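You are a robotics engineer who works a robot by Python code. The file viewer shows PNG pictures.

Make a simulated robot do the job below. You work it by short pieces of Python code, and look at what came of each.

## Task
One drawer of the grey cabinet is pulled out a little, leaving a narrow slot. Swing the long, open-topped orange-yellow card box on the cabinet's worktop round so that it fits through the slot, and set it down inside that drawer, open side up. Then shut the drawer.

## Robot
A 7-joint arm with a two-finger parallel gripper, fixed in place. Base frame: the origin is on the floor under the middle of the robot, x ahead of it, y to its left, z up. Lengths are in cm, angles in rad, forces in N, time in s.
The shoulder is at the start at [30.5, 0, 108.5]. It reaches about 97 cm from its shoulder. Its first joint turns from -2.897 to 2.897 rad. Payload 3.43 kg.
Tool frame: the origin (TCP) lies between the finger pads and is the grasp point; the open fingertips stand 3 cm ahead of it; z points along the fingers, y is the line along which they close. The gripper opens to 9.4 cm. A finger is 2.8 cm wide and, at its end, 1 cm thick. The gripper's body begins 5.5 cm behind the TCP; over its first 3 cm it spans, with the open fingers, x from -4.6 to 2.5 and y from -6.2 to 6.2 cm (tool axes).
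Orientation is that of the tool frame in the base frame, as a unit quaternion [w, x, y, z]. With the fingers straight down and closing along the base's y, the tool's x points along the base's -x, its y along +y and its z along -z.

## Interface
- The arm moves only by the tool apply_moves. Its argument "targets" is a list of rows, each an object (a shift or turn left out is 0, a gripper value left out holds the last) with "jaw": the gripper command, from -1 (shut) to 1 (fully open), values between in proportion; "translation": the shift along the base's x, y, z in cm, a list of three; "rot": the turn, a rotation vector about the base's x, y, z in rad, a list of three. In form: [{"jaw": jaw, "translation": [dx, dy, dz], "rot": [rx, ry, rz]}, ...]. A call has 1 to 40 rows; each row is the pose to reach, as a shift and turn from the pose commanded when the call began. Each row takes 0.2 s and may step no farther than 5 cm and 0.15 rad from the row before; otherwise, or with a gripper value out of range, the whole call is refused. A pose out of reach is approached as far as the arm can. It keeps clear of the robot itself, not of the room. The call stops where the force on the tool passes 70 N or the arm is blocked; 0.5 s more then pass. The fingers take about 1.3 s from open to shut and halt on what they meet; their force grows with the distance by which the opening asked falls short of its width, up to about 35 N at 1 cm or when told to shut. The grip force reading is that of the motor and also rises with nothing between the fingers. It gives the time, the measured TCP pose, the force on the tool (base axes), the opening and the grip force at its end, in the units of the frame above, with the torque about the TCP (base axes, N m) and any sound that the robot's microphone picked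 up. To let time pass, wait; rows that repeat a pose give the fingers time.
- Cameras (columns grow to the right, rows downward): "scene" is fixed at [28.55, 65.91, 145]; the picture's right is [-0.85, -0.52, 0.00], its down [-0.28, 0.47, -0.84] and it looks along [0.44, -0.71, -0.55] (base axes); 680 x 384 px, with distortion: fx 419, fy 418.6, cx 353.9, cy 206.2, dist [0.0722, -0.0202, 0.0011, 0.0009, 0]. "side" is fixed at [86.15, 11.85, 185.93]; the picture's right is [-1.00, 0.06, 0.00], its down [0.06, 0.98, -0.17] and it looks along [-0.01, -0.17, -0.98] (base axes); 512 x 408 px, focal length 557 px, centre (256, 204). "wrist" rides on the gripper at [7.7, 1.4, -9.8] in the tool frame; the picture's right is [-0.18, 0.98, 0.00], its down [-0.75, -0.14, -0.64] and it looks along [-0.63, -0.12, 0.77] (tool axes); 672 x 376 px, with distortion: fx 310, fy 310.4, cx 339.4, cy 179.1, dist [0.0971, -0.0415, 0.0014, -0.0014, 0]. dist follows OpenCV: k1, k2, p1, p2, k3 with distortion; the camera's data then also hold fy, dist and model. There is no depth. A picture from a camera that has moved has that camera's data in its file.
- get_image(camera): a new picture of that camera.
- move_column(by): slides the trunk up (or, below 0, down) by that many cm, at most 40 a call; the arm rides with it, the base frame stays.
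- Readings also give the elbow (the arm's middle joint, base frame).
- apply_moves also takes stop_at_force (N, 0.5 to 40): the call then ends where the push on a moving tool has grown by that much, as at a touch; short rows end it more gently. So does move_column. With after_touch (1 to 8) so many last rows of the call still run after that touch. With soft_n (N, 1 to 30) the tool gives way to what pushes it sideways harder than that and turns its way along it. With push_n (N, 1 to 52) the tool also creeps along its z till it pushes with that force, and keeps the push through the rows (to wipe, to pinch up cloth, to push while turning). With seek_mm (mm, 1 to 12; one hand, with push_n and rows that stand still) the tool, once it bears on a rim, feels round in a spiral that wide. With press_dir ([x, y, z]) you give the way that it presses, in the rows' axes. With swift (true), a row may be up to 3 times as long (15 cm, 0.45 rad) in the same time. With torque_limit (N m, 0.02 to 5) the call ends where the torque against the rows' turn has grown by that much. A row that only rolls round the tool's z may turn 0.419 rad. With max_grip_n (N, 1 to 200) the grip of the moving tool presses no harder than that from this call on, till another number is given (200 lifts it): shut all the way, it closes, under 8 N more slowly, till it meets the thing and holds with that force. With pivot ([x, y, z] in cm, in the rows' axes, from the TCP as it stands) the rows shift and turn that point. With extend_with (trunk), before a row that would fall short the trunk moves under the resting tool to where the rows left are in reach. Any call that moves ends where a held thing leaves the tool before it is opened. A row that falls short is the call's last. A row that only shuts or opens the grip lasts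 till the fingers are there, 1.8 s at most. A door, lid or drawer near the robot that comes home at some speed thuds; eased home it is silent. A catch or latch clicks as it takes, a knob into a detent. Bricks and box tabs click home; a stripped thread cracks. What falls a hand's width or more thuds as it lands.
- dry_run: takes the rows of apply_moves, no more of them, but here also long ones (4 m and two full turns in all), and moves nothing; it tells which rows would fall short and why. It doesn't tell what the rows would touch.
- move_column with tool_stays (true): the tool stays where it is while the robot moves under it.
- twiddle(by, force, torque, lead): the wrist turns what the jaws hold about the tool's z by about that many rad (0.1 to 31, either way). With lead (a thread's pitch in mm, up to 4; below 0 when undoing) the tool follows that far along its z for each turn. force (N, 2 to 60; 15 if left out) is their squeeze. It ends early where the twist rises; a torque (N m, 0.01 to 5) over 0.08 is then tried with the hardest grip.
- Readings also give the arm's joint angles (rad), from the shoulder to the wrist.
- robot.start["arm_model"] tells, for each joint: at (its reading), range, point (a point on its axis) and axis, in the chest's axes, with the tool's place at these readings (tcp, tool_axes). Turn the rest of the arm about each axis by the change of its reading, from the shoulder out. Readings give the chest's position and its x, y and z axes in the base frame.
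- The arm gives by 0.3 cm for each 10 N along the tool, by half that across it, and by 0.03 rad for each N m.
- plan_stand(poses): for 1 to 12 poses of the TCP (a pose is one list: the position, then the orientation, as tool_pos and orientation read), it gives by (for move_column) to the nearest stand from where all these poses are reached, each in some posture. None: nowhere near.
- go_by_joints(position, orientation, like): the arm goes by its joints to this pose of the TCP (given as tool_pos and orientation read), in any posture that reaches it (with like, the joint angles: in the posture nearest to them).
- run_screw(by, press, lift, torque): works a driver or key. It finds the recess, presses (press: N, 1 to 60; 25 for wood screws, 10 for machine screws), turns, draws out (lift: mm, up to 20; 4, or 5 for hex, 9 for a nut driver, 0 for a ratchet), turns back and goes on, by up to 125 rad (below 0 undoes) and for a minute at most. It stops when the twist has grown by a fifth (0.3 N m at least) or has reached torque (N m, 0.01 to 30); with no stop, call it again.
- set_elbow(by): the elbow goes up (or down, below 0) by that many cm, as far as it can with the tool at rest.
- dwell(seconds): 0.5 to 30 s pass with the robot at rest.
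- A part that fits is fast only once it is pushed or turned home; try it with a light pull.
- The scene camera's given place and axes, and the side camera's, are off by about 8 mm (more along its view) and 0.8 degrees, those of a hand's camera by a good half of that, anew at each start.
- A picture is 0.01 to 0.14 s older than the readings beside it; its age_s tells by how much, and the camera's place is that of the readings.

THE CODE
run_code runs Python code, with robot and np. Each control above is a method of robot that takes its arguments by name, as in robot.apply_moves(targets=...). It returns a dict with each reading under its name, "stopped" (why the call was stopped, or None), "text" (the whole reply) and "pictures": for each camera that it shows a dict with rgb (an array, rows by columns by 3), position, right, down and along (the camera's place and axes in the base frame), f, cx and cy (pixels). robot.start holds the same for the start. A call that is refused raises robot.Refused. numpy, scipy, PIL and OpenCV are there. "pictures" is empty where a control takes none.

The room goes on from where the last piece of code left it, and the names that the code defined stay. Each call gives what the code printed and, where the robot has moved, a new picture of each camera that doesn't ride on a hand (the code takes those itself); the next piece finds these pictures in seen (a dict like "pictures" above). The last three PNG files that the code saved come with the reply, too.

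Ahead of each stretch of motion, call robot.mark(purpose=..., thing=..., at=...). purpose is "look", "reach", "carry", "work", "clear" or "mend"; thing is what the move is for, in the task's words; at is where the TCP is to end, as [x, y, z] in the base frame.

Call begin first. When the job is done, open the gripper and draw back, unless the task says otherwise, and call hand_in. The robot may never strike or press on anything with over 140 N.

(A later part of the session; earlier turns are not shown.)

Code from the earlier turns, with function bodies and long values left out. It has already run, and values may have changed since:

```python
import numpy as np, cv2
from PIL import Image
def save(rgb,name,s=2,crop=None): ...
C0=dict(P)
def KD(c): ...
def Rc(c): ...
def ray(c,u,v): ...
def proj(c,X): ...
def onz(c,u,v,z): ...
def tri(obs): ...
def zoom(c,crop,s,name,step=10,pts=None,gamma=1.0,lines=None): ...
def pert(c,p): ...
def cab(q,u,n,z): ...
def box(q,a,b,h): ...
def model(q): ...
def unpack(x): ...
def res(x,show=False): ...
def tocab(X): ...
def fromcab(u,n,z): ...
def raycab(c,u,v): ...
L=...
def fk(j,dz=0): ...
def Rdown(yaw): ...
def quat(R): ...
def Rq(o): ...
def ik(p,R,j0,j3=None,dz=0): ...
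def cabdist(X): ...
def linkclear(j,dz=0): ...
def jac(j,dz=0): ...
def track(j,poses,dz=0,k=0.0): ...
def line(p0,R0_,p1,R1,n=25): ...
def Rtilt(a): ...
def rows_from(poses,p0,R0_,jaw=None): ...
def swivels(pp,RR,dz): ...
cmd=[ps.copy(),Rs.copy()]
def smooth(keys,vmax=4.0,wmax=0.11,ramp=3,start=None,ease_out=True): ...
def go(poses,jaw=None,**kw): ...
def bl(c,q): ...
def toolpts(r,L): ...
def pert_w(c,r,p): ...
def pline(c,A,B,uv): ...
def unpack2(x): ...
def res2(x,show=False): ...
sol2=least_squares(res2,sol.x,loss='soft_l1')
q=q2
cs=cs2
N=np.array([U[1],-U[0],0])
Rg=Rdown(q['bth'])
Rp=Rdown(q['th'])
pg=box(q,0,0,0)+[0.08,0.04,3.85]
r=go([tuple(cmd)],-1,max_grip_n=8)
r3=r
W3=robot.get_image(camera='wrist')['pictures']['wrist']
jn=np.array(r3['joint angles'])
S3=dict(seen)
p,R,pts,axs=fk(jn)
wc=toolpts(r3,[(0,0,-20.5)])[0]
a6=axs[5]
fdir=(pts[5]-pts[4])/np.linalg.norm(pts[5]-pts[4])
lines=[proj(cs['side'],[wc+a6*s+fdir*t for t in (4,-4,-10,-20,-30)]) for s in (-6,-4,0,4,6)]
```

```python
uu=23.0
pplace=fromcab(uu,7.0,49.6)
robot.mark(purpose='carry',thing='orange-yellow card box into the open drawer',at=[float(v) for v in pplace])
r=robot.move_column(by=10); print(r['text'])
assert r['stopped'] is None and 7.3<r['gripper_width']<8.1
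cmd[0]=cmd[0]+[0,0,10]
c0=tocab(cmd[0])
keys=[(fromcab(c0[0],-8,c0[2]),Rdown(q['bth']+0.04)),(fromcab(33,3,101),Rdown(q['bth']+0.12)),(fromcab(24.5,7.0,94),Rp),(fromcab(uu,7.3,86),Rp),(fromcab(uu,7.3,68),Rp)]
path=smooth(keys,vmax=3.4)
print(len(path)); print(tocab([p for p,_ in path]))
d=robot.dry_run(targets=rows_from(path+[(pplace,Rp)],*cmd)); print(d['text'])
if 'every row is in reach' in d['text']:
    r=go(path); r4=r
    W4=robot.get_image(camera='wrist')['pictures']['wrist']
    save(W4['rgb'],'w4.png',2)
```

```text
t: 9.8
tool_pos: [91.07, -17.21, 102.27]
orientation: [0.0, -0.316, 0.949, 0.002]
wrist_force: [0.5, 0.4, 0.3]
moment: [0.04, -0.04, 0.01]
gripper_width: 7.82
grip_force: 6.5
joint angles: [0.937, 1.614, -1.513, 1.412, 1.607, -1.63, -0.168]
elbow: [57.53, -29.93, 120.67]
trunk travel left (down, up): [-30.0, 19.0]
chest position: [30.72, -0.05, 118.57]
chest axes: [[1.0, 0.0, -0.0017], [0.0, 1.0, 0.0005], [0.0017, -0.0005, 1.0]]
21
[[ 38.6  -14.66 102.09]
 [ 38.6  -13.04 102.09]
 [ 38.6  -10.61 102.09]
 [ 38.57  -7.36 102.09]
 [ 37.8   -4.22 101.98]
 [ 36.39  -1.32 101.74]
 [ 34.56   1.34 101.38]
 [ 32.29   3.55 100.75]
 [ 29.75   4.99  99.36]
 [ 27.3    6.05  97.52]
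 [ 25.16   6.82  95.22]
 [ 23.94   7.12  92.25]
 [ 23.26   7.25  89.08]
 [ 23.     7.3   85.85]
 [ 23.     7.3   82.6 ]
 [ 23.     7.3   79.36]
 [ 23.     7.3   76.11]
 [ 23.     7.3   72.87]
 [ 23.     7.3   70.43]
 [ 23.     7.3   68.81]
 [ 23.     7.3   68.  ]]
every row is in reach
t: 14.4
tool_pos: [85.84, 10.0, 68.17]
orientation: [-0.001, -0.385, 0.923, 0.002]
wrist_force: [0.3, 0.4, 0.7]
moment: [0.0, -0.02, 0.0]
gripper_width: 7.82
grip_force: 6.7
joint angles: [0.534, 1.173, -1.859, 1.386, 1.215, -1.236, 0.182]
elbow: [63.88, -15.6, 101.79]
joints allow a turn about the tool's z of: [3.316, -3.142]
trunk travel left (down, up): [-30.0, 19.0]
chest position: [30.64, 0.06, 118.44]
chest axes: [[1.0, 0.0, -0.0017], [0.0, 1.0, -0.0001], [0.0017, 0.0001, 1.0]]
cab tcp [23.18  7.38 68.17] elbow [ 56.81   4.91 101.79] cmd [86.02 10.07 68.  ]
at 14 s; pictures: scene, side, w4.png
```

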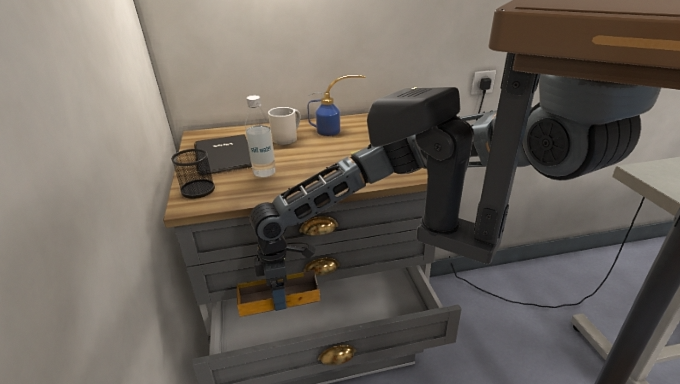

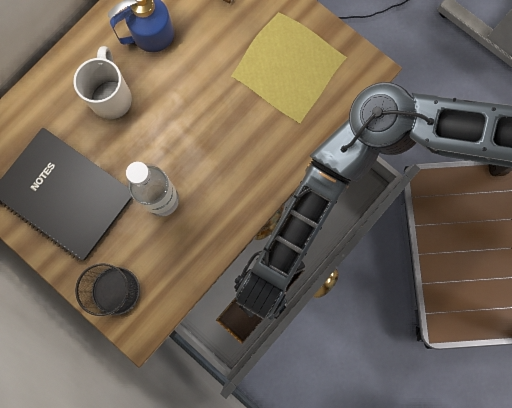

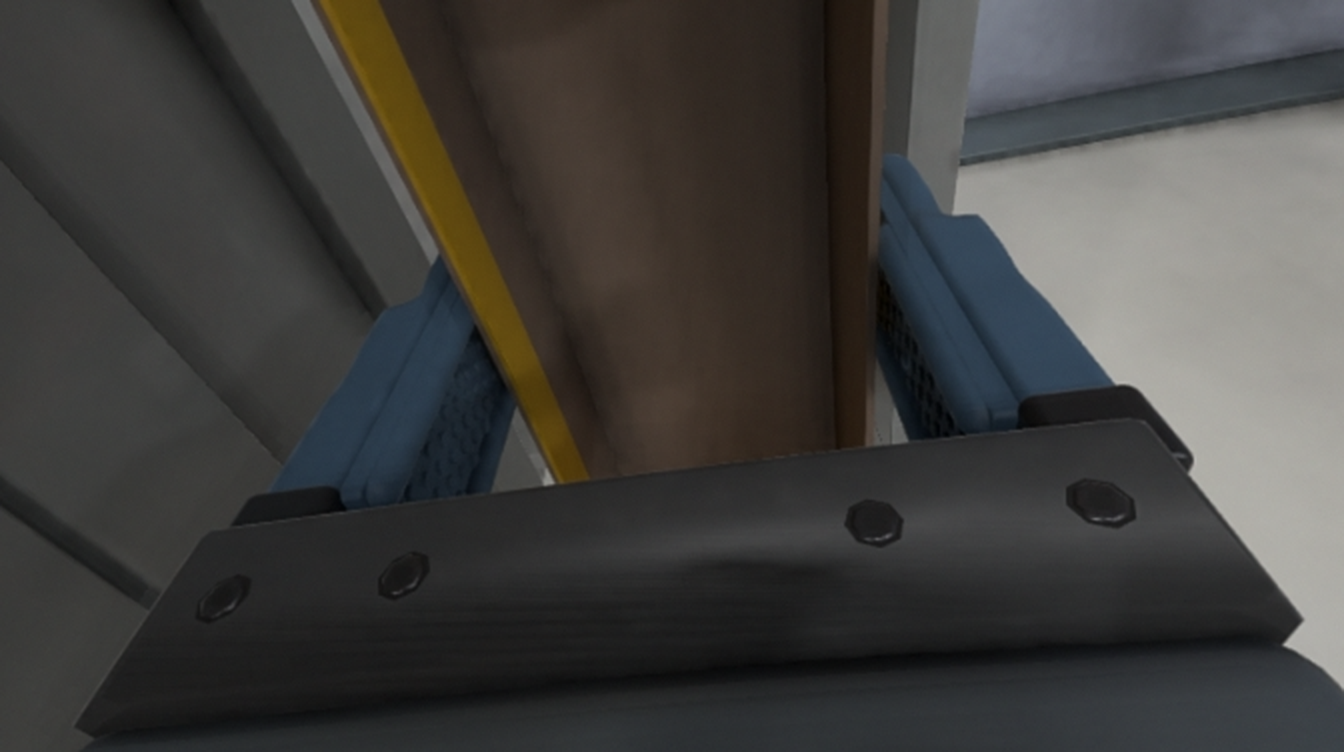

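```python
W4c=pert_w(W4,r4,sol2.x[-6:])
def ln(c,n,z,u0=5,u1=28): return proj(c,[fromcab(u,n,z) for u in np.linspace(u0,u1,20)])
zD=q['z2b']-.3
zoom(W4,(100,0,560,260),3,'a.png',step=20,gamma=0.7,lines=[ln(W4c,q['nD'],zD),ln(W4c,q['nD']-q['tD'],zD),ln(W4c,13.25,54),ln(W4c,q['nf'],q['z2b'])])
zoom(W4,(420,0,520,130),8,'b.png',gamma=0.7)
for uv in [(488.5,3),(477,103),(459,3),(453.5,75)]:
    o,d=raycab(W4c,*uv); print(uv,(o+d*(zD-o[2])/d[2]))
js=track(np.array(r4['joint angles']),line(cmd[0],Rp,fromcab(uu,6.8,49.4),Rp,10),10)
for a in js: print(a,linkclear(a,10))
```

```text
(488.5, 3) [24.68 16.59 57.04]
(477, 103) [18.34 16.65 57.04]
(459, 3) [25.02 14.93 57.04]
(453.5, 75) [20.76 14.9  57.04]
[ 0.51  1.14 -1.87  1.32  1.2  -1.2   0.16] (np.float64(13.703718097471052), np.float64(7.017669076713582), array([ 55.95,   5.77, 100.67]))
[ 0.49  1.11 -1.88  1.26  1.19 -1.17  0.13] (np.float64(13.121080165746845), np.float64(7.010489296768264), array([55.51,  6.52, 99.63]))
[ 0.47  1.08 -1.88  1.2   1.19 -1.14  0.11] (np.float64(12.694890300524616), np.float64(7.129894417497167), array([55.01,  7.35, 98.59]))
[ 0.45  1.05 -1.88  1.14  1.19 -1.11  0.08] (np.float64(12.464575918397303), np.float64(7.074271026118227), array([54.44,  8.28, 97.57]))
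[ 0.42  1.02 -1.88  1.06  1.19 -1.07  0.04] (np.float64(12.474987297610864), np.float64(7.018634543294713), array([53.78,  9.31, 96.55]))
[ 0.38  0.99 -1.87  0.98  1.2  -1.04  0.  ] (np.float64(12.776499756167258), np.float64(6.962980224658068), array([53.  , 10.49, 95.53]))
[ 0.34  0.96 -1.86  0.89  1.21 -1.   -0.05] (np.float64(13.43006534820384), np.float64(6.90730017288839), array([52.08, 11.87, 94.53]))
[ 0.29  0.93 -1.83  0.77  1.24 -0.96 -0.11] (np.float64(14.52853433443666), np.float64(6.851579547785273), array([50.94, 13.53, 93.53]))
[ 0.21  0.89 -1.79  0.63  1.28 -0.92 -0.19] (np.float64(16.27981142122094), np.float64(6.795783485875742), array([49.43, 15.7 , 92.54]))
at 14 s; pictures: a.png, b.png
```

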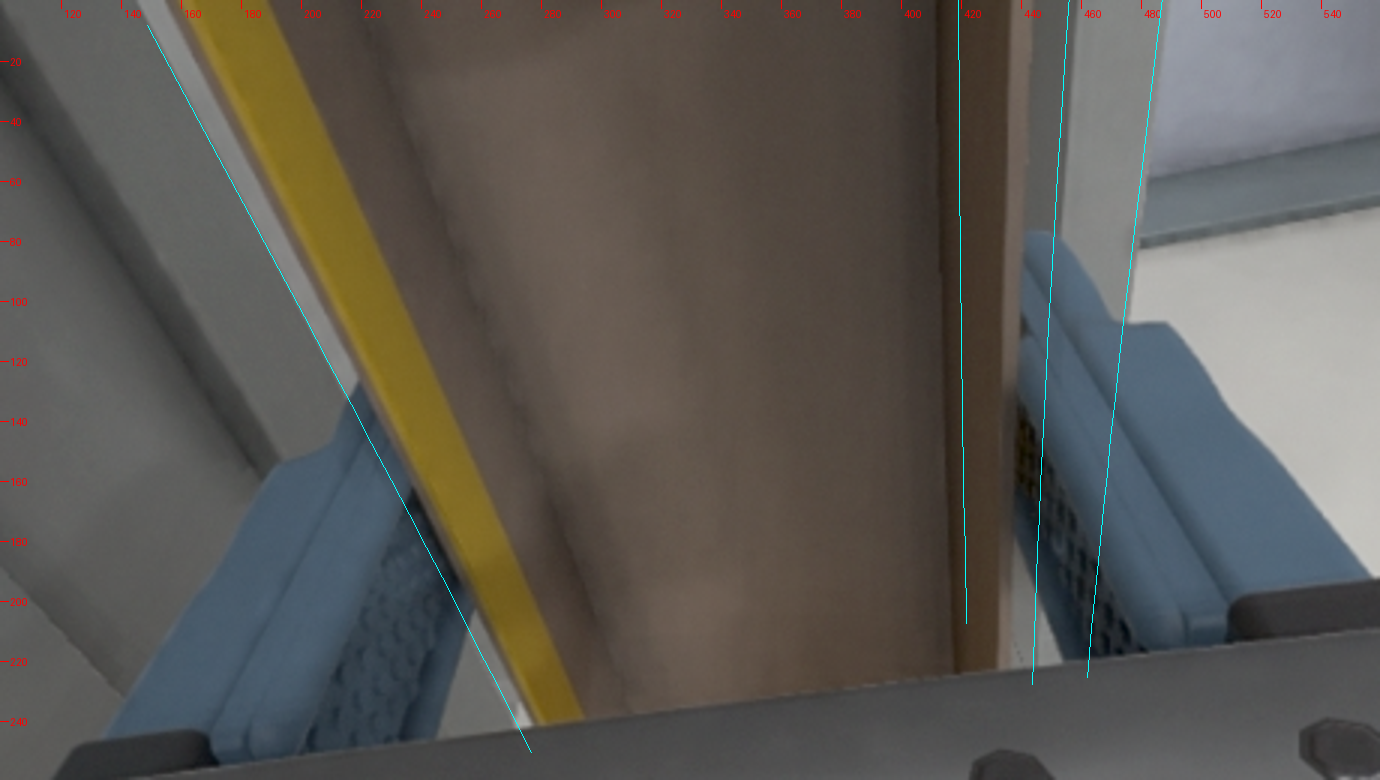

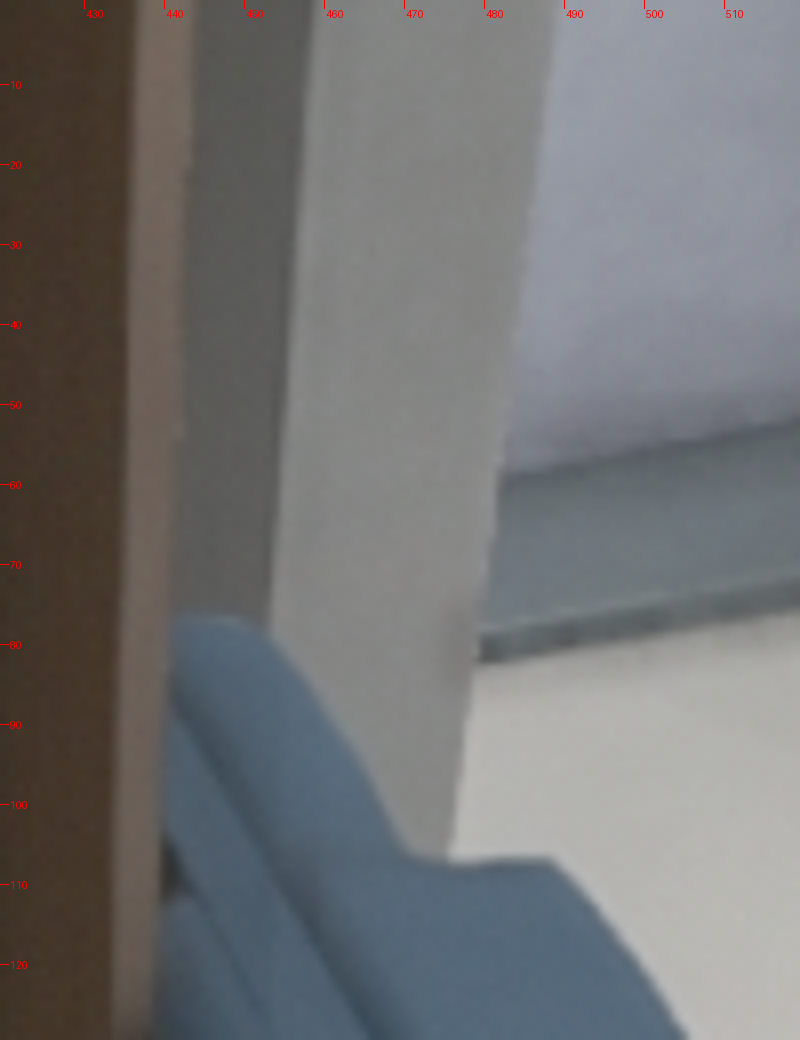

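```python
pplace=fromcab(uu,6.7,49.3)
robot.mark(purpose='carry',thing='orange-yellow card box into the open drawer',at=[float(v) for v in pplace])
path=smooth([(fromcab(uu,6.75,62),Rp),(fromcab(uu,6.7,51.2),Rp)],vmax=2.4,ramp=2)
r=go(path)
if r['stopped'] is None and np.linalg.norm(r['wrist_force'])<3:
    path=[(fromcab(uu,6.7,z),Rp) for z in np.arange(50.95,47.9,-0.25)]
    r=go(path,stop_at_force=2.5)
r5=r
W5=robot.get_image(camera='wrist')['pictures']['wrist']
zoom(W5,(0,0,672,376),2,'w5.png',step=50,gamma=0.7)
```

```text
t: 17.4
tool_pos: [86.47, 9.34, 51.49]
orientation: [0.002, -0.385, 0.923, -0.001]
wrist_force: [-0.1, -0.1, -0.9]
moment: [-0.01, -0.02, 0.0]
gripper_width: 7.82
grip_force: 6.0
joint angles: [0.307, 0.934, -1.848, 0.799, 1.227, -0.956, -0.094]
elbow: [61.82, -6.06, 93.62]
joints allow a turn about the tool's z of: [3.142, -2.793]
trunk travel left (down, up): [-30.0, 19.0]
chest position: [30.6, -0.0, 118.37]
chest axes: [[1.0, 0.0, -0.0017], [0.0, 1.0, -0.0002], [0.0017, 0.0002, 1.0]]
cab tcp [23.2   6.46 51.49] elbow [51.5  13.1  93.62] cmd [86.44  9.65 51.2 ]
t: 18.8
tool_pos: [86.22, 9.37, 50.75]
orientation: [0.002, -0.385, 0.923, -0.001]
wrist_force: [0.1, 0.5, -0.5]
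moment: [-0.04, -0.03, 0.02]
gripper_width: 7.82
grip_force: 6.3
joint angles: [0.293, 0.922, -1.838, 0.77, 1.229, -0.946, -0.112]
elbow: [61.68, -5.53, 93.22]
joints allow a turn about the tool's z of: [3.316, -2.793]
trunk travel left (down, up): [-30.0, 19.0]
chest position: [30.6, -0.0, 118.37]
chest axes: [[1.0, 0.0, -0.0017], [0.0, 1.0, -0.0002], [0.0017, 0.0002, 1.0]]
stopped in row 4: the force on the tool changed by as much as was asked; the commanded pose now lies on the row's line, as far along as the tool got
cab tcp [23.36  6.66 50.75] elbow [51.22 13.57 93.22] cmd [86.22  9.37 50.75]
at 19 s; pictures: scene, side, w5.png
```

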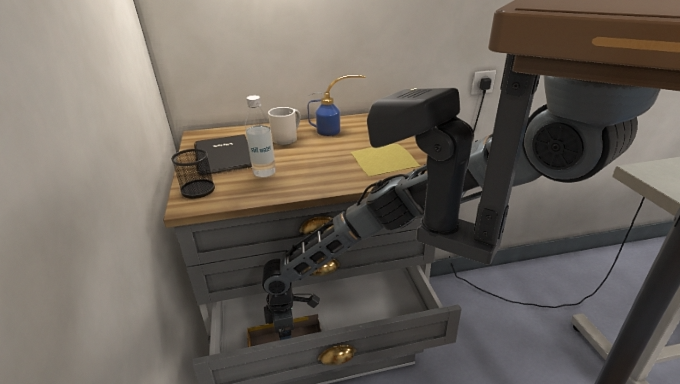

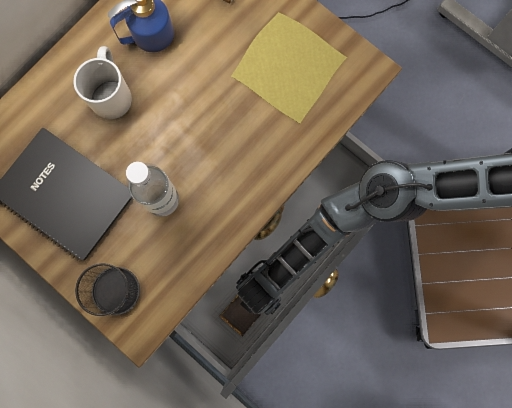

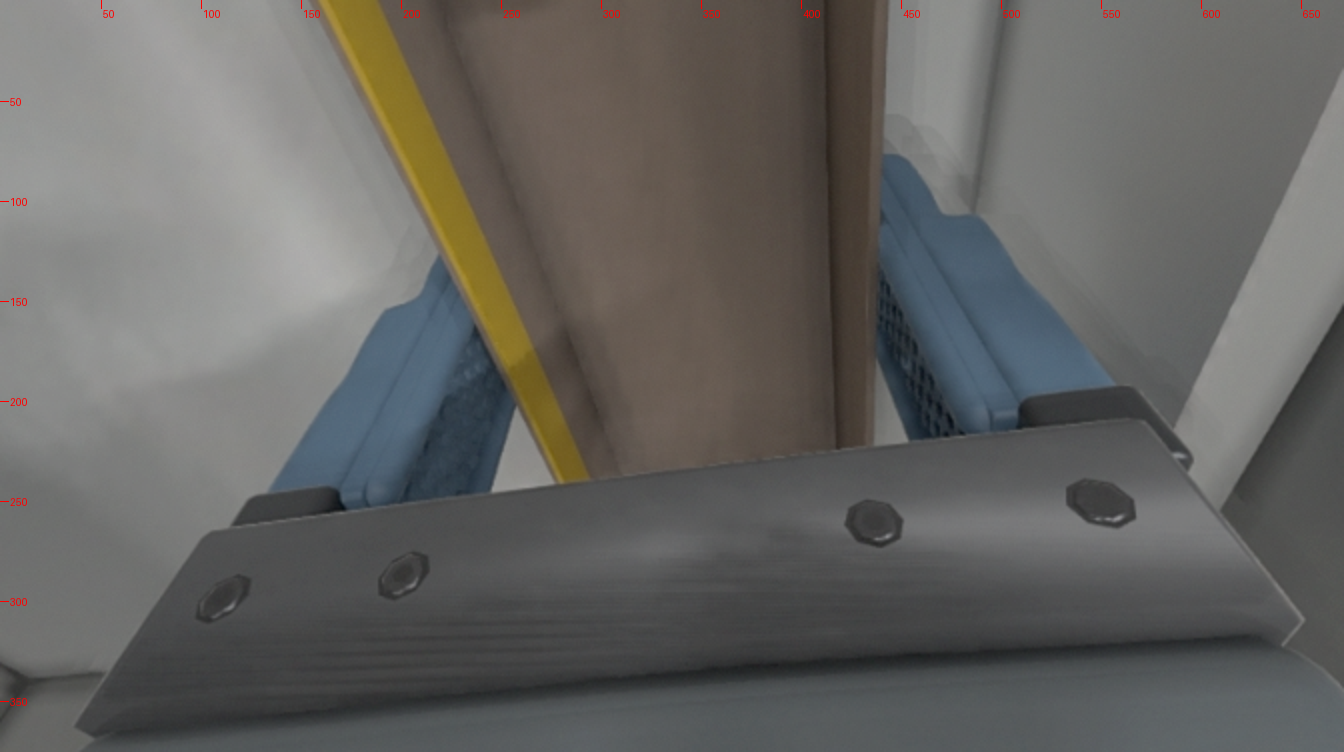

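```python
S5=dict(seen)
W5c=pert_w(W5,r5,sol2.x[-6:])
zoom(W5,(420,0,672,280),4,'a.png',step=20,gamma=0.8)
for nm,uvs in [('floor junction',[(499.5,10),(487,95)]),('wall top inner',[(668,39),(590,208)]),('wall top outer',[(668,160),(613,250)])]:
    for uv in uvs:
        o,d=raycab(W5c,*uv); print(nm,uv,[ (n,round(float((o+d*(n-o[1])/d[1])[2]),2)) for n in (13.2,13.35,13.5,14.75,14.9)])
print('box bottom z',r5['tool_pos'][2]-(r3['tool_pos'][2]-q['zt']))
zoom(S5['scene'],(200,260,470,384),5,'b.png',gamma=0.6)
zoom(S5['side'],(170,250,330,400),7,'c.png',gamma=0.6)
```

```text
floor junction (499.5, 10) [(13.2, 47.44), (13.35, 47.07), (13.5, 46.69), (14.75, 43.57), (14.9, 43.2)]
floor junction (487, 95) [(13.2, 47.46), (13.35, 47.09), (13.5, 46.72), (14.75, 43.6), (14.9, 43.22)]
wall top inner (668, 39) [(13.2, 54.54), (13.35, 54.37), (13.5, 54.2), (14.75, 52.8), (14.9, 52.63)]
wall top inner (590, 208) [(13.2, 54.57), (13.35, 54.4), (13.5, 54.24), (14.75, 52.84), (14.9, 52.67)]
wall top outer (668, 160) [(13.2, 55.62), (13.35, 55.48), (13.5, 55.34), (14.75, 54.2), (14.9, 54.07)]
wall top outer (613, 250) [(13.2, 55.61), (13.35, 55.47), (13.5, 55.33), (14.75, 54.19), (14.9, 54.05)]
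box bottom z 46.67485592892176
at 19 s; pictures: a.png, b.png, c.png
```

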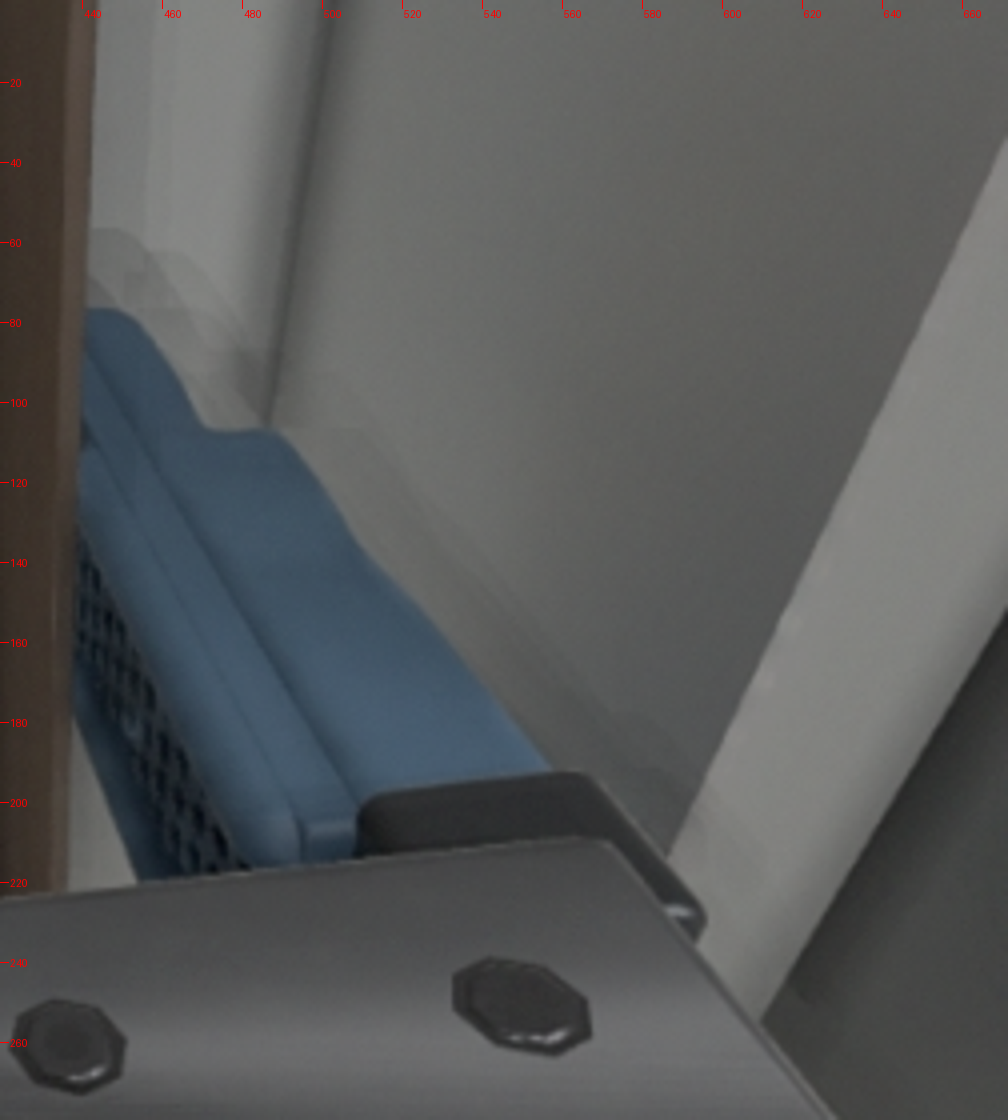

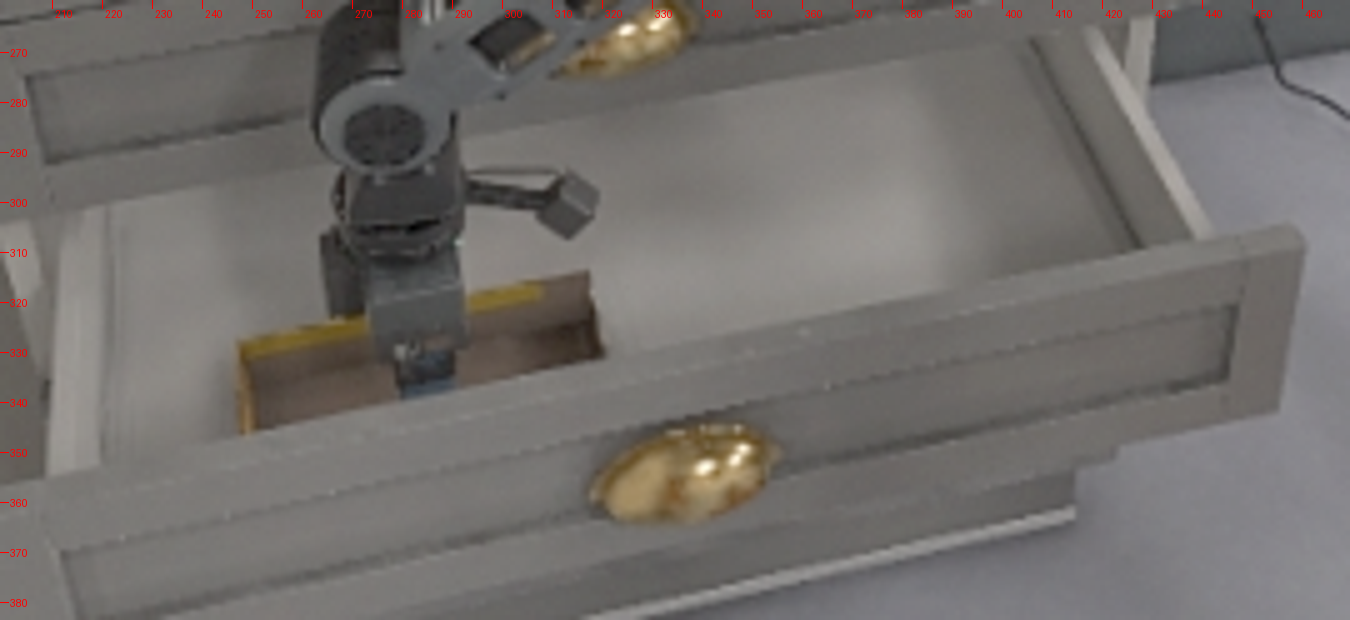

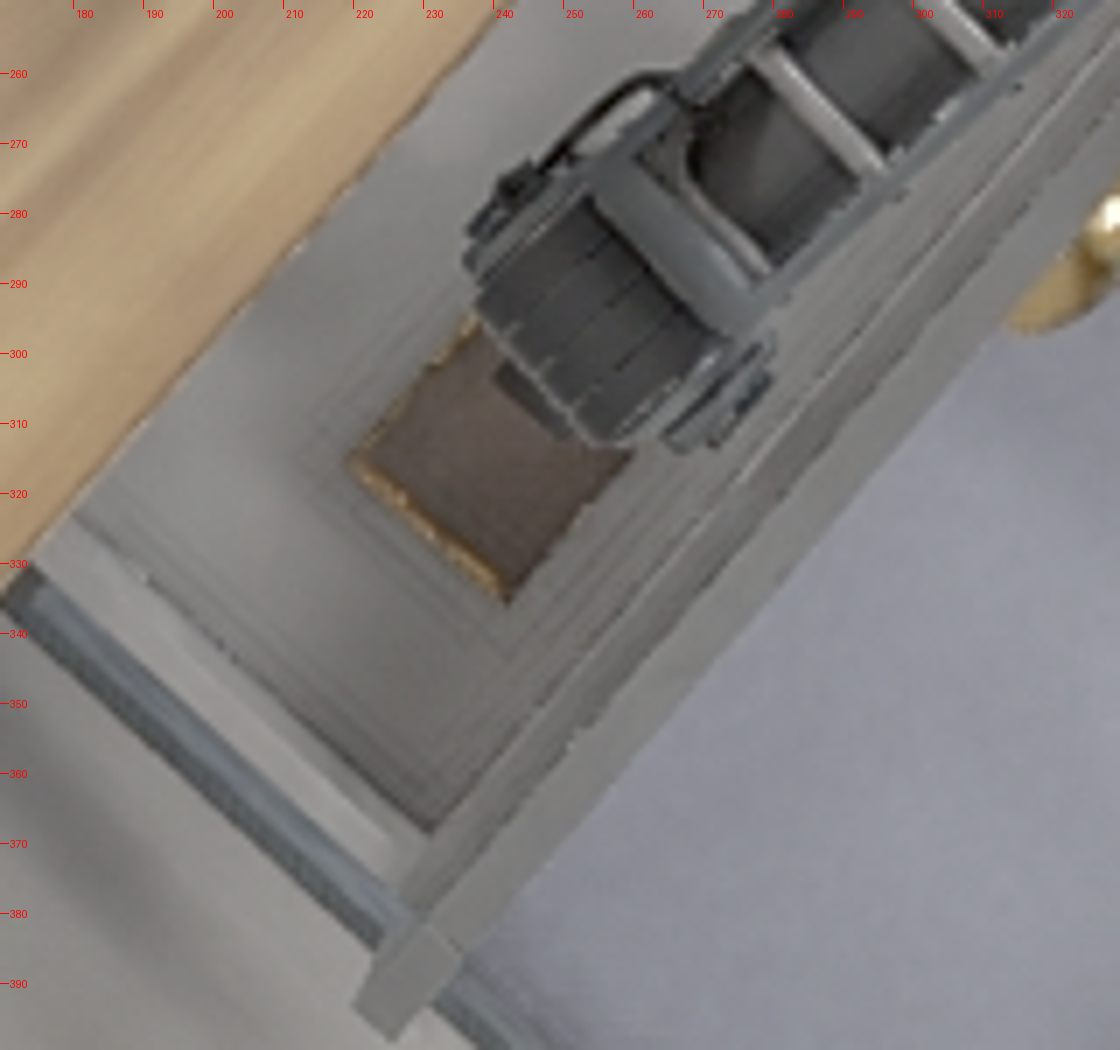

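```python
c5=tocab(cmd[0]); cmd[1]=Rp.copy()
pup=fromcab(c5[0],7.0,60.5)
robot.mark(purpose='clear',thing='orange-yellow card box',at=[float(v) for v in pup])
r=go([tuple(cmd)],0.9)
if r['gripper_width']>8.6:
    path=smooth([(fromcab(c5[0],c5[1],55),Rp),(pup,Rp)],vmax=2.6,ramp=2)
    r=go(path,0.9)
r6=r
W6=robot.get_image(camera='wrist')['pictures']['wrist']
zoom(W6,(0,0,672,376),2,'w6.png',step=50,gamma=0.7)
```

```text
t: 19.3
tool_pos: [86.33, 9.44, 50.96]
orientation: [0.002, -0.384, 0.923, 0.0]
wrist_force: [0.0, 0.8, 0.1]
mean force: [-0.28, 0.09, -0.24]
moment: [0.02, 0.01, 0.01]
gripper_width: 8.9
grip_force: 0.0
joint angles: [0.29, 0.922, -1.836, 0.766, 1.23, -0.948, -0.112]
elbow: [61.71, -5.64, 93.22]
joints allow a turn about the tool's z of: [3.316, -2.793]
trunk travel left (down, up): [-30.0, 19.0]
chest position: [30.6, -0.0, 118.37]
chest axes: [[1.0, 0.0, -0.0017], [0.0, 1.0, -0.0002], [0.0017, 0.0002, 1.0]]
cab tcp [23.23  6.63 50.96] elbow [51.28 13.47 93.22] cmd [86.22  9.37 50.75]
t: 21.0
tool_pos: [86.14, 9.66, 60.49]
orientation: [0.002, -0.384, 0.923, -0.001]
wrist_force: [-0.6, 0.9, 0.8]
moment: [-0.01, 0.02, 0.01]
gripper_width: 8.9
grip_force: 0.1
joint angles: [0.473, 1.065, -1.878, 1.187, 1.168, -1.126, 0.096]
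elbow: [62.91, -12.48, 97.82]
joints allow a turn about the tool's z of: [3.142, -3.142]
trunk travel left (down, up): [-30.0, 19.0]
chest position: [30.6, -0.01, 118.35]
chest axes: [[1.0, 0.0, -0.0017], [0.0, 1.0, -0.0001], [0.0017, 0.0001, 1.0]]
cab tcp [23.21  6.92 60.49] elbow [55.28  7.8  97.82] cmd [85.98  9.61 60.5 ]
at 21 s; pictures: scene, side, w6.png
```

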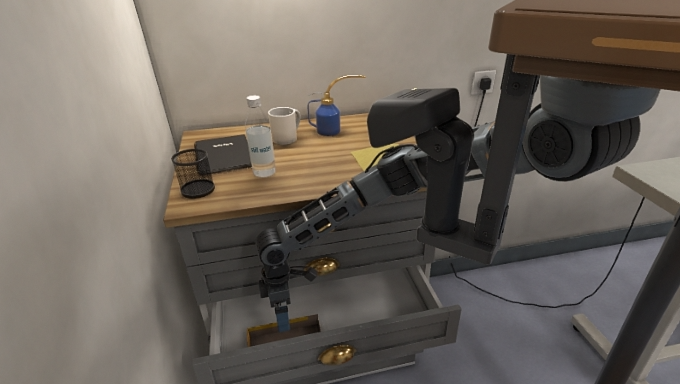

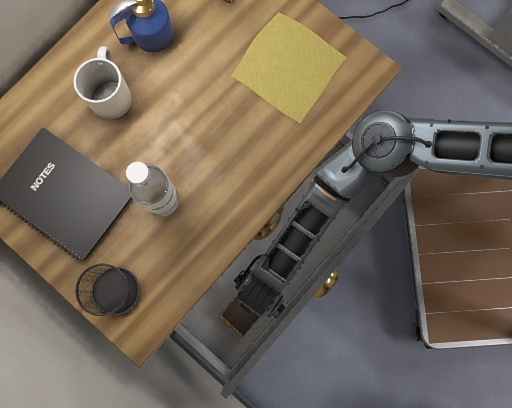

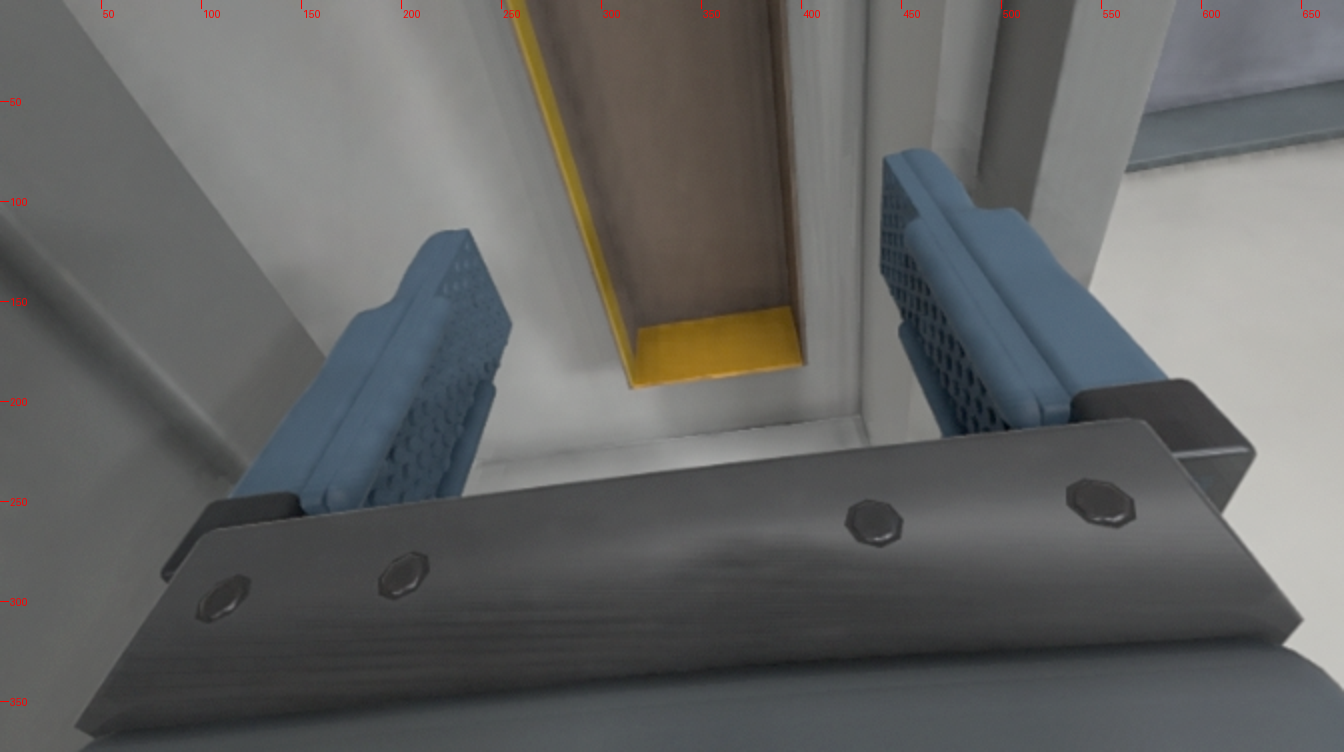

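```python
TILT=0.95; Rt=Rtilt(TILT); up=26.0
def handpts(w):
    P_=[]
    for s in (-1,1):
        for x in (-1.4,1.4):
            P_+= [(x,s*w/2,3),(x,s*(w/2+1),3),(x,s*(w/2+1),1.5),(x,s*(w/2+1.5),.6),(x,s*(w/2+1.5),-2),(x,s*(w/2+1.5),-5.5),(x,s*(w/2+1.5),-8)]
        for x in (-4.6,2.5):
            P_+= [(x,s*5.2,-5.5),(x,s*5.2,-8.5),(x,s*5.2,-12)]
    for dx in (-2.3,2.3):
        for dy in (-2,2):
            for dz in (-2.3,2.3): P_.append((7.7+dx,1.4+dy,-9.8+dz))
    return np.array(P_)
def boxd(c,lo,hi): return np.linalg.norm(np.maximum(np.maximum(np.array(lo)-c,c-np.array(hi)),0),axis=1).min()
def clear(p,R,w,nD):
    c=tocab(p+handpts(w)@R.T)
    return boxd(c,(1,nD-1.8,43.3),(70.6,nD,57.05)),boxd(c,(30.5,nD,46),(41.2,nD+3,53.5)),boxd(c,(1,-50,57.3),(70.6,-2.6,86)),boxd(c,(30.5,-2.6,60),(41.2,1,81))
nF=16.6
tipn=3*np.sin(TILT)+np.cos(TILT)*1.0; zP=55.2+3*np.cos(TILT)-np.sin(TILT)*1.0
print(tipn,zP)
ppush=fromcab(up,nF+tipn+1.0,zP)
keys=[(fromcab(23.6,9,63),Rtilt(.08)),(fromcab(24.6,15.5,64.2),Rtilt(.42)),(fromcab(25.6,20.8,61.5),Rtilt(.78)),(fromcab(up,21.6,58),Rtilt(.92)),(ppush,Rt)]
path=smooth(keys,vmax=3.0,wmax=0.11,ramp=2)
js=track(np.array(r6['joint angles']),path,10)
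for i,((p,R),a) in enumerate(zip(path,js)):
    w=8.9*np.clip(1-(i*0.2-0.9)/1.4,0,1)
    print(i,tocab(p),round(w,1),np.array(clear(p,R,w,nF)),np.array(linkclear(a,10)[:2]),a)
pend=fromcab(up,q['nf']+0.1+tipn,zP)
print('end',tocab(pend),clear(pend,Rt,0,q['nf']+.1))
print(robot.dry_run(targets=rows_from(path+[(pend-N*1.5,Rt)],*cmd,-1))['text'])
```

```text
3.021929603832005 56.13163376360228
0 [23.41  7.5  61.31] 8.9 [2.23 8.26 4.14 4.8 ] [12.43  7.71] [ 0.48  1.07 -1.89  1.22  1.15 -1.14  0.14]
1 [23.56  8.67 62.8 ] 8.9 [2.56 8.57 5.29 5.27] [12.76  8.82] [ 0.49  1.1  -1.91  1.32  1.09 -1.17  0.24]
2 [23.87 10.92 63.6 ] 8.9 [2.67 8.16 7.55 6.56] [13.17 10.98] [ 0.48  1.12 -1.96  1.43  0.97 -1.22  0.41]
3 [24.18 12.95 64.  ] 8.9 [2.69 7.86 9.49 7.67] [13.5  12.42] [ 0.45  1.13 -2.01  1.51  0.86 -1.29  0.56]
4 [24.49 14.83 64.18] 8.9 [ 2.97  7.47 11.25  8.93] [13.78 13.38] [ 0.4   1.13 -2.04  1.56  0.77 -1.37  0.69]
5 [24.78 16.61 64.09] 8.3 [ 3.34  7.02 13.27 10.59] [14.1  14.04] [ 0.35  1.12 -2.07  1.59  0.69 -1.46  0.79]
6 [25.07 18.39 63.49] 7.0 [ 3.63  6.47 15.59 12.64] [14.58 14.58] [ 0.28  1.1  -2.11  1.58  0.62 -1.55  0.88]
7 [25.36 19.93 62.5 ] 5.7 [ 3.83  5.8  17.64 14.53] [15.42 15.42] [ 0.21  1.07 -2.13  1.55  0.56 -1.62  0.95]
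8 [25.66 20.95 61.2 ] 4.4 [ 3.71  4.98 19.15 15.93] [16.67 16.67] [ 0.14  1.03 -2.16  1.48  0.52 -1.69  1.  ]
9 [25.97 21.56 58.71] 3.2 [ 1.93  3.6  20.2  16.93] [18.64 18.64] [ 0.06  0.97 -2.19  1.36  0.47 -1.71  1.04]
10 [26.   21.19 56.89] 1.9 [ 1.02  3.12 20.23 17.22] [19.84 19.84] [ 0.02  0.94 -2.19  1.27  0.45 -1.69  1.05]
11 [26.   20.62 56.13] 0.6 [ 0.82  3.1  20.1  17.31] [20.12 20.12] [ 0.01  0.93 -2.2   1.24  0.45 -1.67  1.05]
end [26.    0.52 56.13] (np.float64(0.0), np.float64(3.1008633799571563), np.float64(1.782927232593054), np.float64(2.221758763771457))
every row is in reach
at 21 s; pictures: scene, side
```

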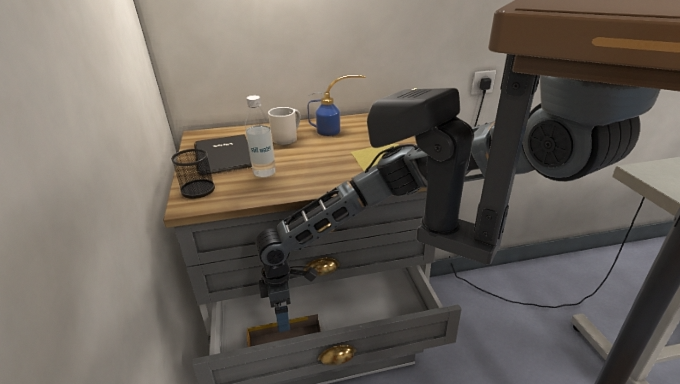

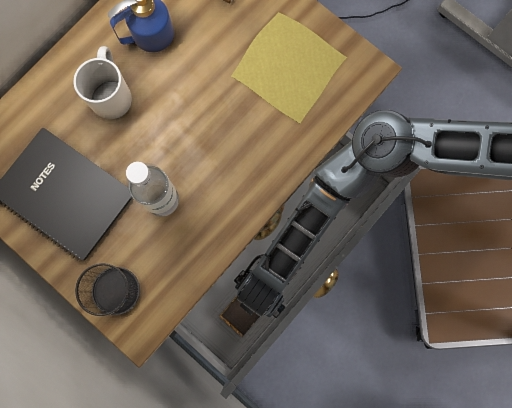

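```python
robot.mark(purpose='reach',thing='front of the open drawer',at=[float(v) for v in ppush])
r=go(path,-1,max_grip_n=200); r7=r
W7=robot.get_image(camera='wrist')['pictures']['wrist']
W7c=pert_w(W7,r7,sol2.x[-6:])
zoom(W7,(0,0,672,376),2,'w7.png',step=50,gamma=0.7,lines=[ln(W7c,nF,zD,2,32),ln(W7c,nF,zD-q['fr'],5,32)])
```

```text
t: 23.9
tool_pos: [74.53, 17.65, 56.1]
orientation: [0.175, -0.343, 0.821, -0.421]
wrist_force: [0.6, 0.6, 0.1]
moment: [-0.02, 0.0, 0.01]
gripper_width: 0.01
grip_force: 26.9
joint angles: [0.016, 0.934, -2.194, 1.25, 0.442, -1.679, 1.04]
elbow: [61.6, 2.87, 92.69]
joints allow a turn about the tool's z of: [2.618, -4.189]
trunk travel left (down, up): [-30.0, 19.0]
chest position: [30.58, 0.05, 118.32]
chest axes: [[1.0, 0.0002, -0.0015], [-0.0002, 1.0, -0.0005], [0.0015, 0.0005, 1.0]]
cab tcp [25.72 20.79 56.1 ] elbow [45.32 19.55 92.69] cmd [74.45 17.33 56.13]
at 24 s; pictures: scene, side, w7.png
```

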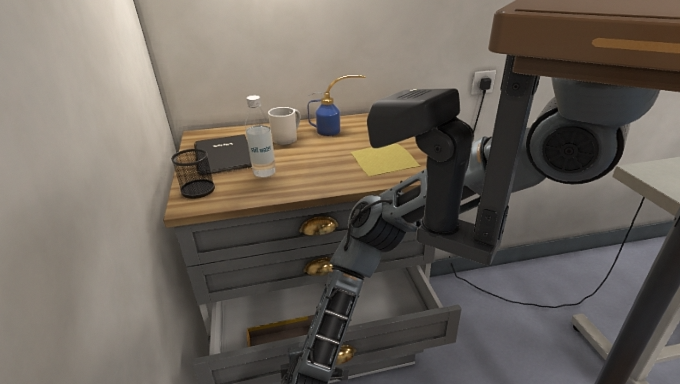

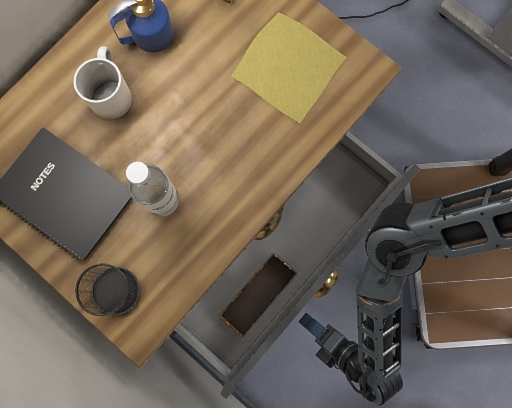

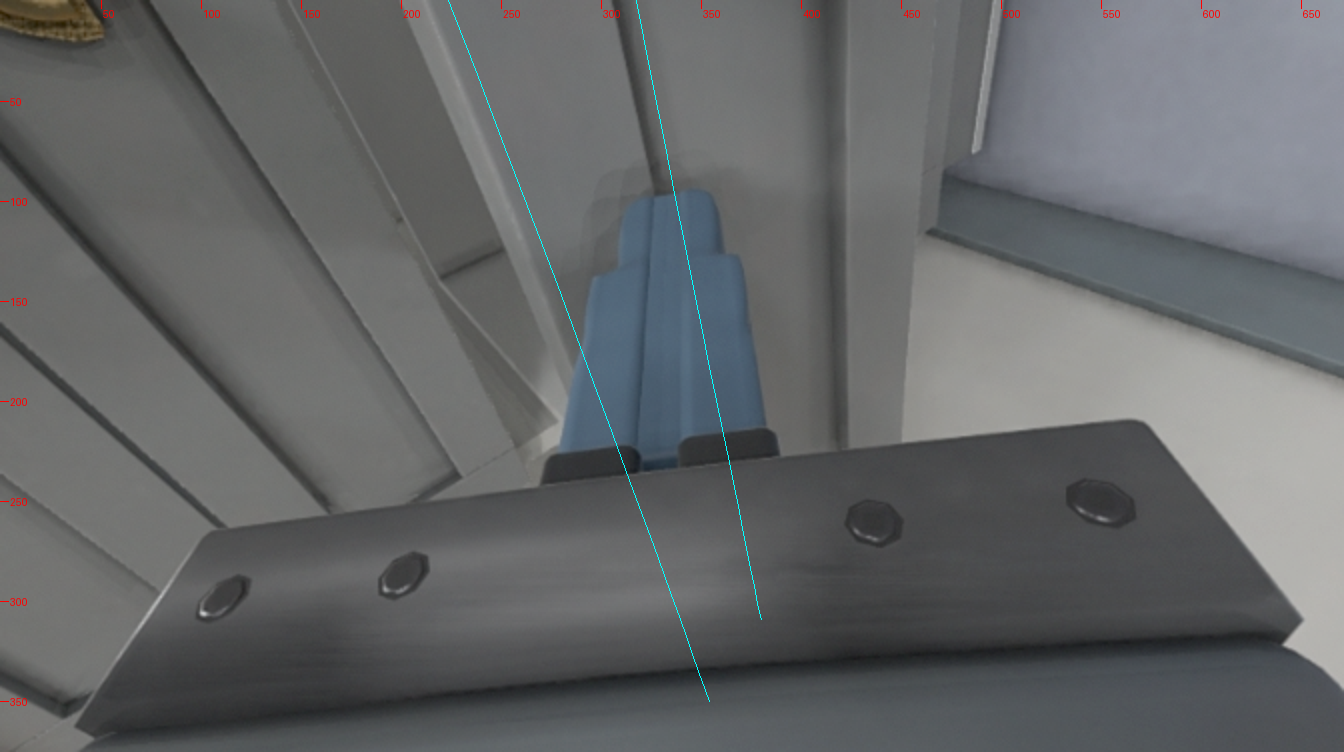

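```python
zP2=zP+0.2
pend=fromcab(up,q['nf']+0.1+tipn,zP2)
robot.mark(purpose='work',thing='shut the drawer',at=[float(v) for v in pend])
path=smooth([(fromcab(up,19.0,zP2),Rt),(pend+N*1.8,Rt)],vmax=1.4,ramp=4)
print(len(path))
r=go(path,-1)
if r['stopped'] is None and np.linalg.norm(r['wrist_force'])<30:
    path=[(pend+N*s,Rt) for s in np.arange(1.55,-1.3,-0.25)]
    r=go(path,-1,stop_at_force=14)
r8=r
W8=robot.get_image(camera='wrist')['pictures']['wrist']
zoom(W8,(0,0,672,376),2,'w8.png',step=50,gamma=0.7)
```

```text
18
t: 27.7
tool_pos: [87.63, 4.56, 56.26]
orientation: [0.173, -0.342, 0.822, -0.421]
wrist_force: [-2.7, 1.5, 0.1]
moment: [0.05, 0.04, -0.03]
gripper_width: 0.01
grip_force: 27.7
joint angles: [0.257, 0.984, -2.196, 1.077, 0.332, -1.379, 0.817]
elbow: [62.46, -5.16, 94.13]
joints allow a turn about the tool's z of: [2.793, -4.014]
trunk travel left (down, up): [-30.0, 19.0]
chest position: [30.59, 0.01, 118.34]
chest axes: [[1.0, 0.0, -0.0016], [0.0, 1.0, -0.0003], [0.0016, 0.0003, 1.0]]
cab tcp [25.77  2.27 56.26] elbow [50.41 13.28 94.13] cmd [87.44  4.43 56.33]
t: 30.6
tool_pos: [88.92, 3.27, 56.27]
orientation: [0.174, -0.342, 0.822, -0.42]
wrist_force: [-1.0, 1.5, 0.4]
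moment: [0.01, 0.04, -0.02]
gripper_width: 0.01
grip_force: 27.8
joint angles: [0.269, 0.984, -2.189, 1.045, 0.323, -1.342, 0.794]
elbow: [62.56, -5.62, 94.2]
joints allow a turn about the tool's z of: [2.793, -4.014]
trunk travel left (down, up): [-30.0, 19.0]
chest position: [30.6, -0.0, 118.34]
chest axes: [[1.0, -0.0002, -0.0016], [0.0002, 1.0, -0.0003], [0.0016, 0.0003, 1.0]]
heard: click
stopped in row 12: the force on the tool changed by as much as was asked; the commanded pose now lies on the row's line, as far along as the tool got
cab tcp [25.78  0.45 56.27] elbow [50.66 12.88 94.2 ] cmd [88.92  3.27 56.27]
at 31 s; pictures: scene, side, w8.png
```

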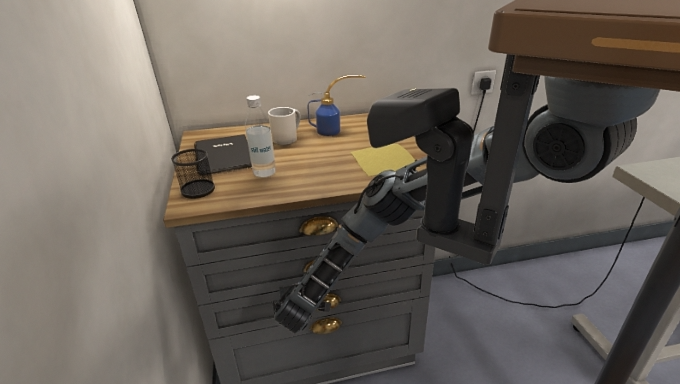

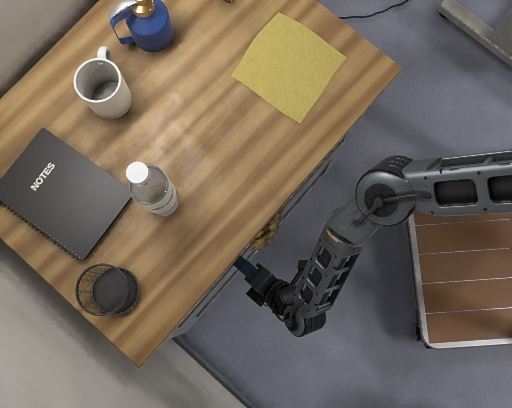

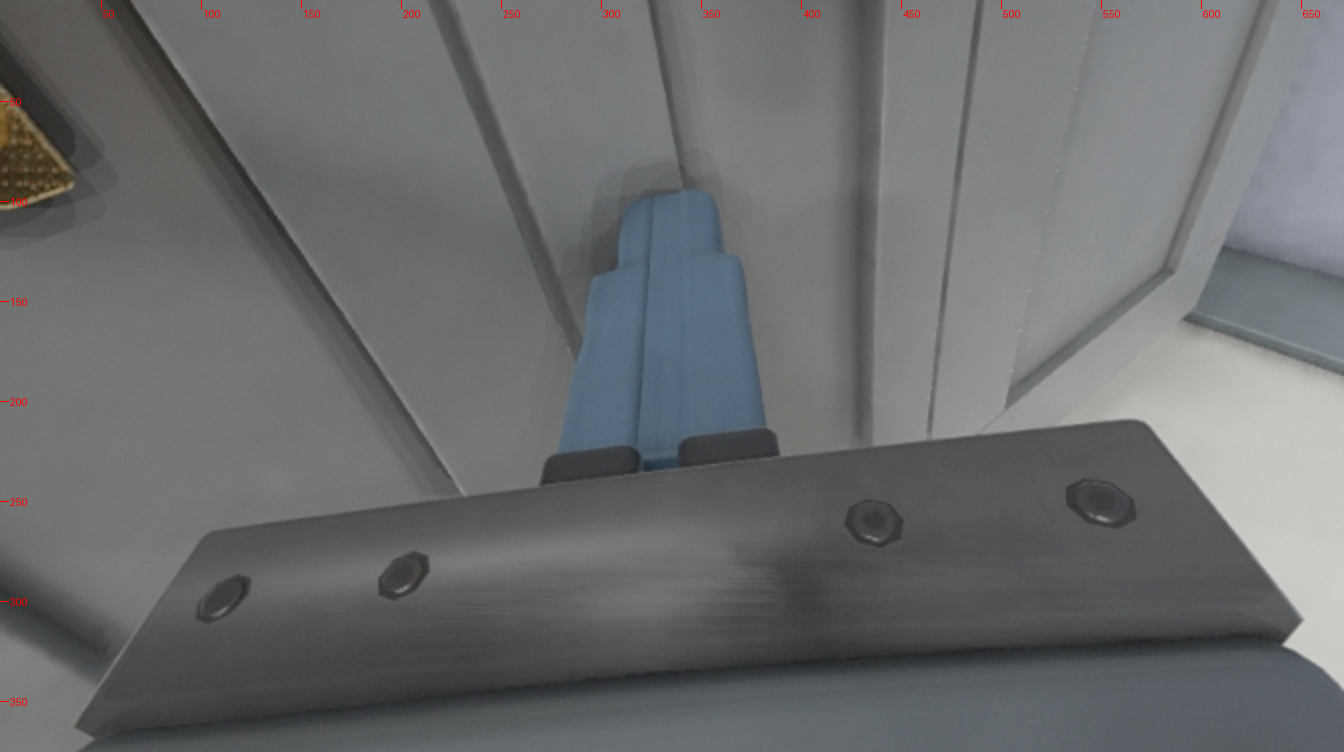

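```python
cmd[1]=Rt.copy(); c8=tocab(cmd[0])
pout=fromcab(c8[0],17,61)
robot.mark(purpose='clear',thing='shut drawer',at=[float(v) for v in pout])
path=smooth([(fromcab(c8[0],6,c8[2]+0.8),Rt),(pout,Rt)],vmax=2.8,ramp=2)
jaw=[-1 if tocab(p)[1]<2.5 else 1 for p,_ in path]; print(jaw)
r=go(path,jaw); r9=r
W9=robot.get_image(camera='wrist')['pictures']['wrist']
zoom(W9,(0,0,672,376),2,'w9.png',step=50,gamma=0.7)
Sc=robot.get_image(camera='scene')['pictures']['scene']; Sd=robot.get_image(camera='side')['pictures']['side']
zoom(Sc,(150,60,470,384),4,'a.png',step=50,gamma=0.7)
Image.fromarray(np.hstack([C0['side']['rgb'],Sd['rgb']]).astype(np.uint8)).resize((1536,612)).save('b.png')
```

```text
[-1, 1, 1, 1, 1, 1, 1, 1, 1]
t: 32.8
tool_pos: [77.02, 14.94, 61.13]
orientation: [0.175, -0.344, 0.821, -0.42]
wrist_force: [-0.6, -0.2, 0.2]
moment: [0.04, -0.03, -0.01]
gripper_width: 9.41
grip_force: 0.0
joint angles: [0.188, 0.965, -2.135, 1.417, 0.337, -1.761, 0.916]
elbow: [62.31, -2.85, 93.97]
joints allow a turn about the tool's z of: [2.793, -4.189]
trunk travel left (down, up): [-30.0, 19.0]
chest position: [30.58, 0.02, 118.42]
chest axes: [[1.0, 0.0, -0.0016], [0.0, 1.0, -0.0004], [0.0016, 0.0004, 1.0]]
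cab tcp [25.89 17.11 61.13] elbow [48.88 15.01 93.97] cmd [77.18 14.93 61.  ]
at 33 s; pictures: scene, side, w9.png, a.png, b.png
```

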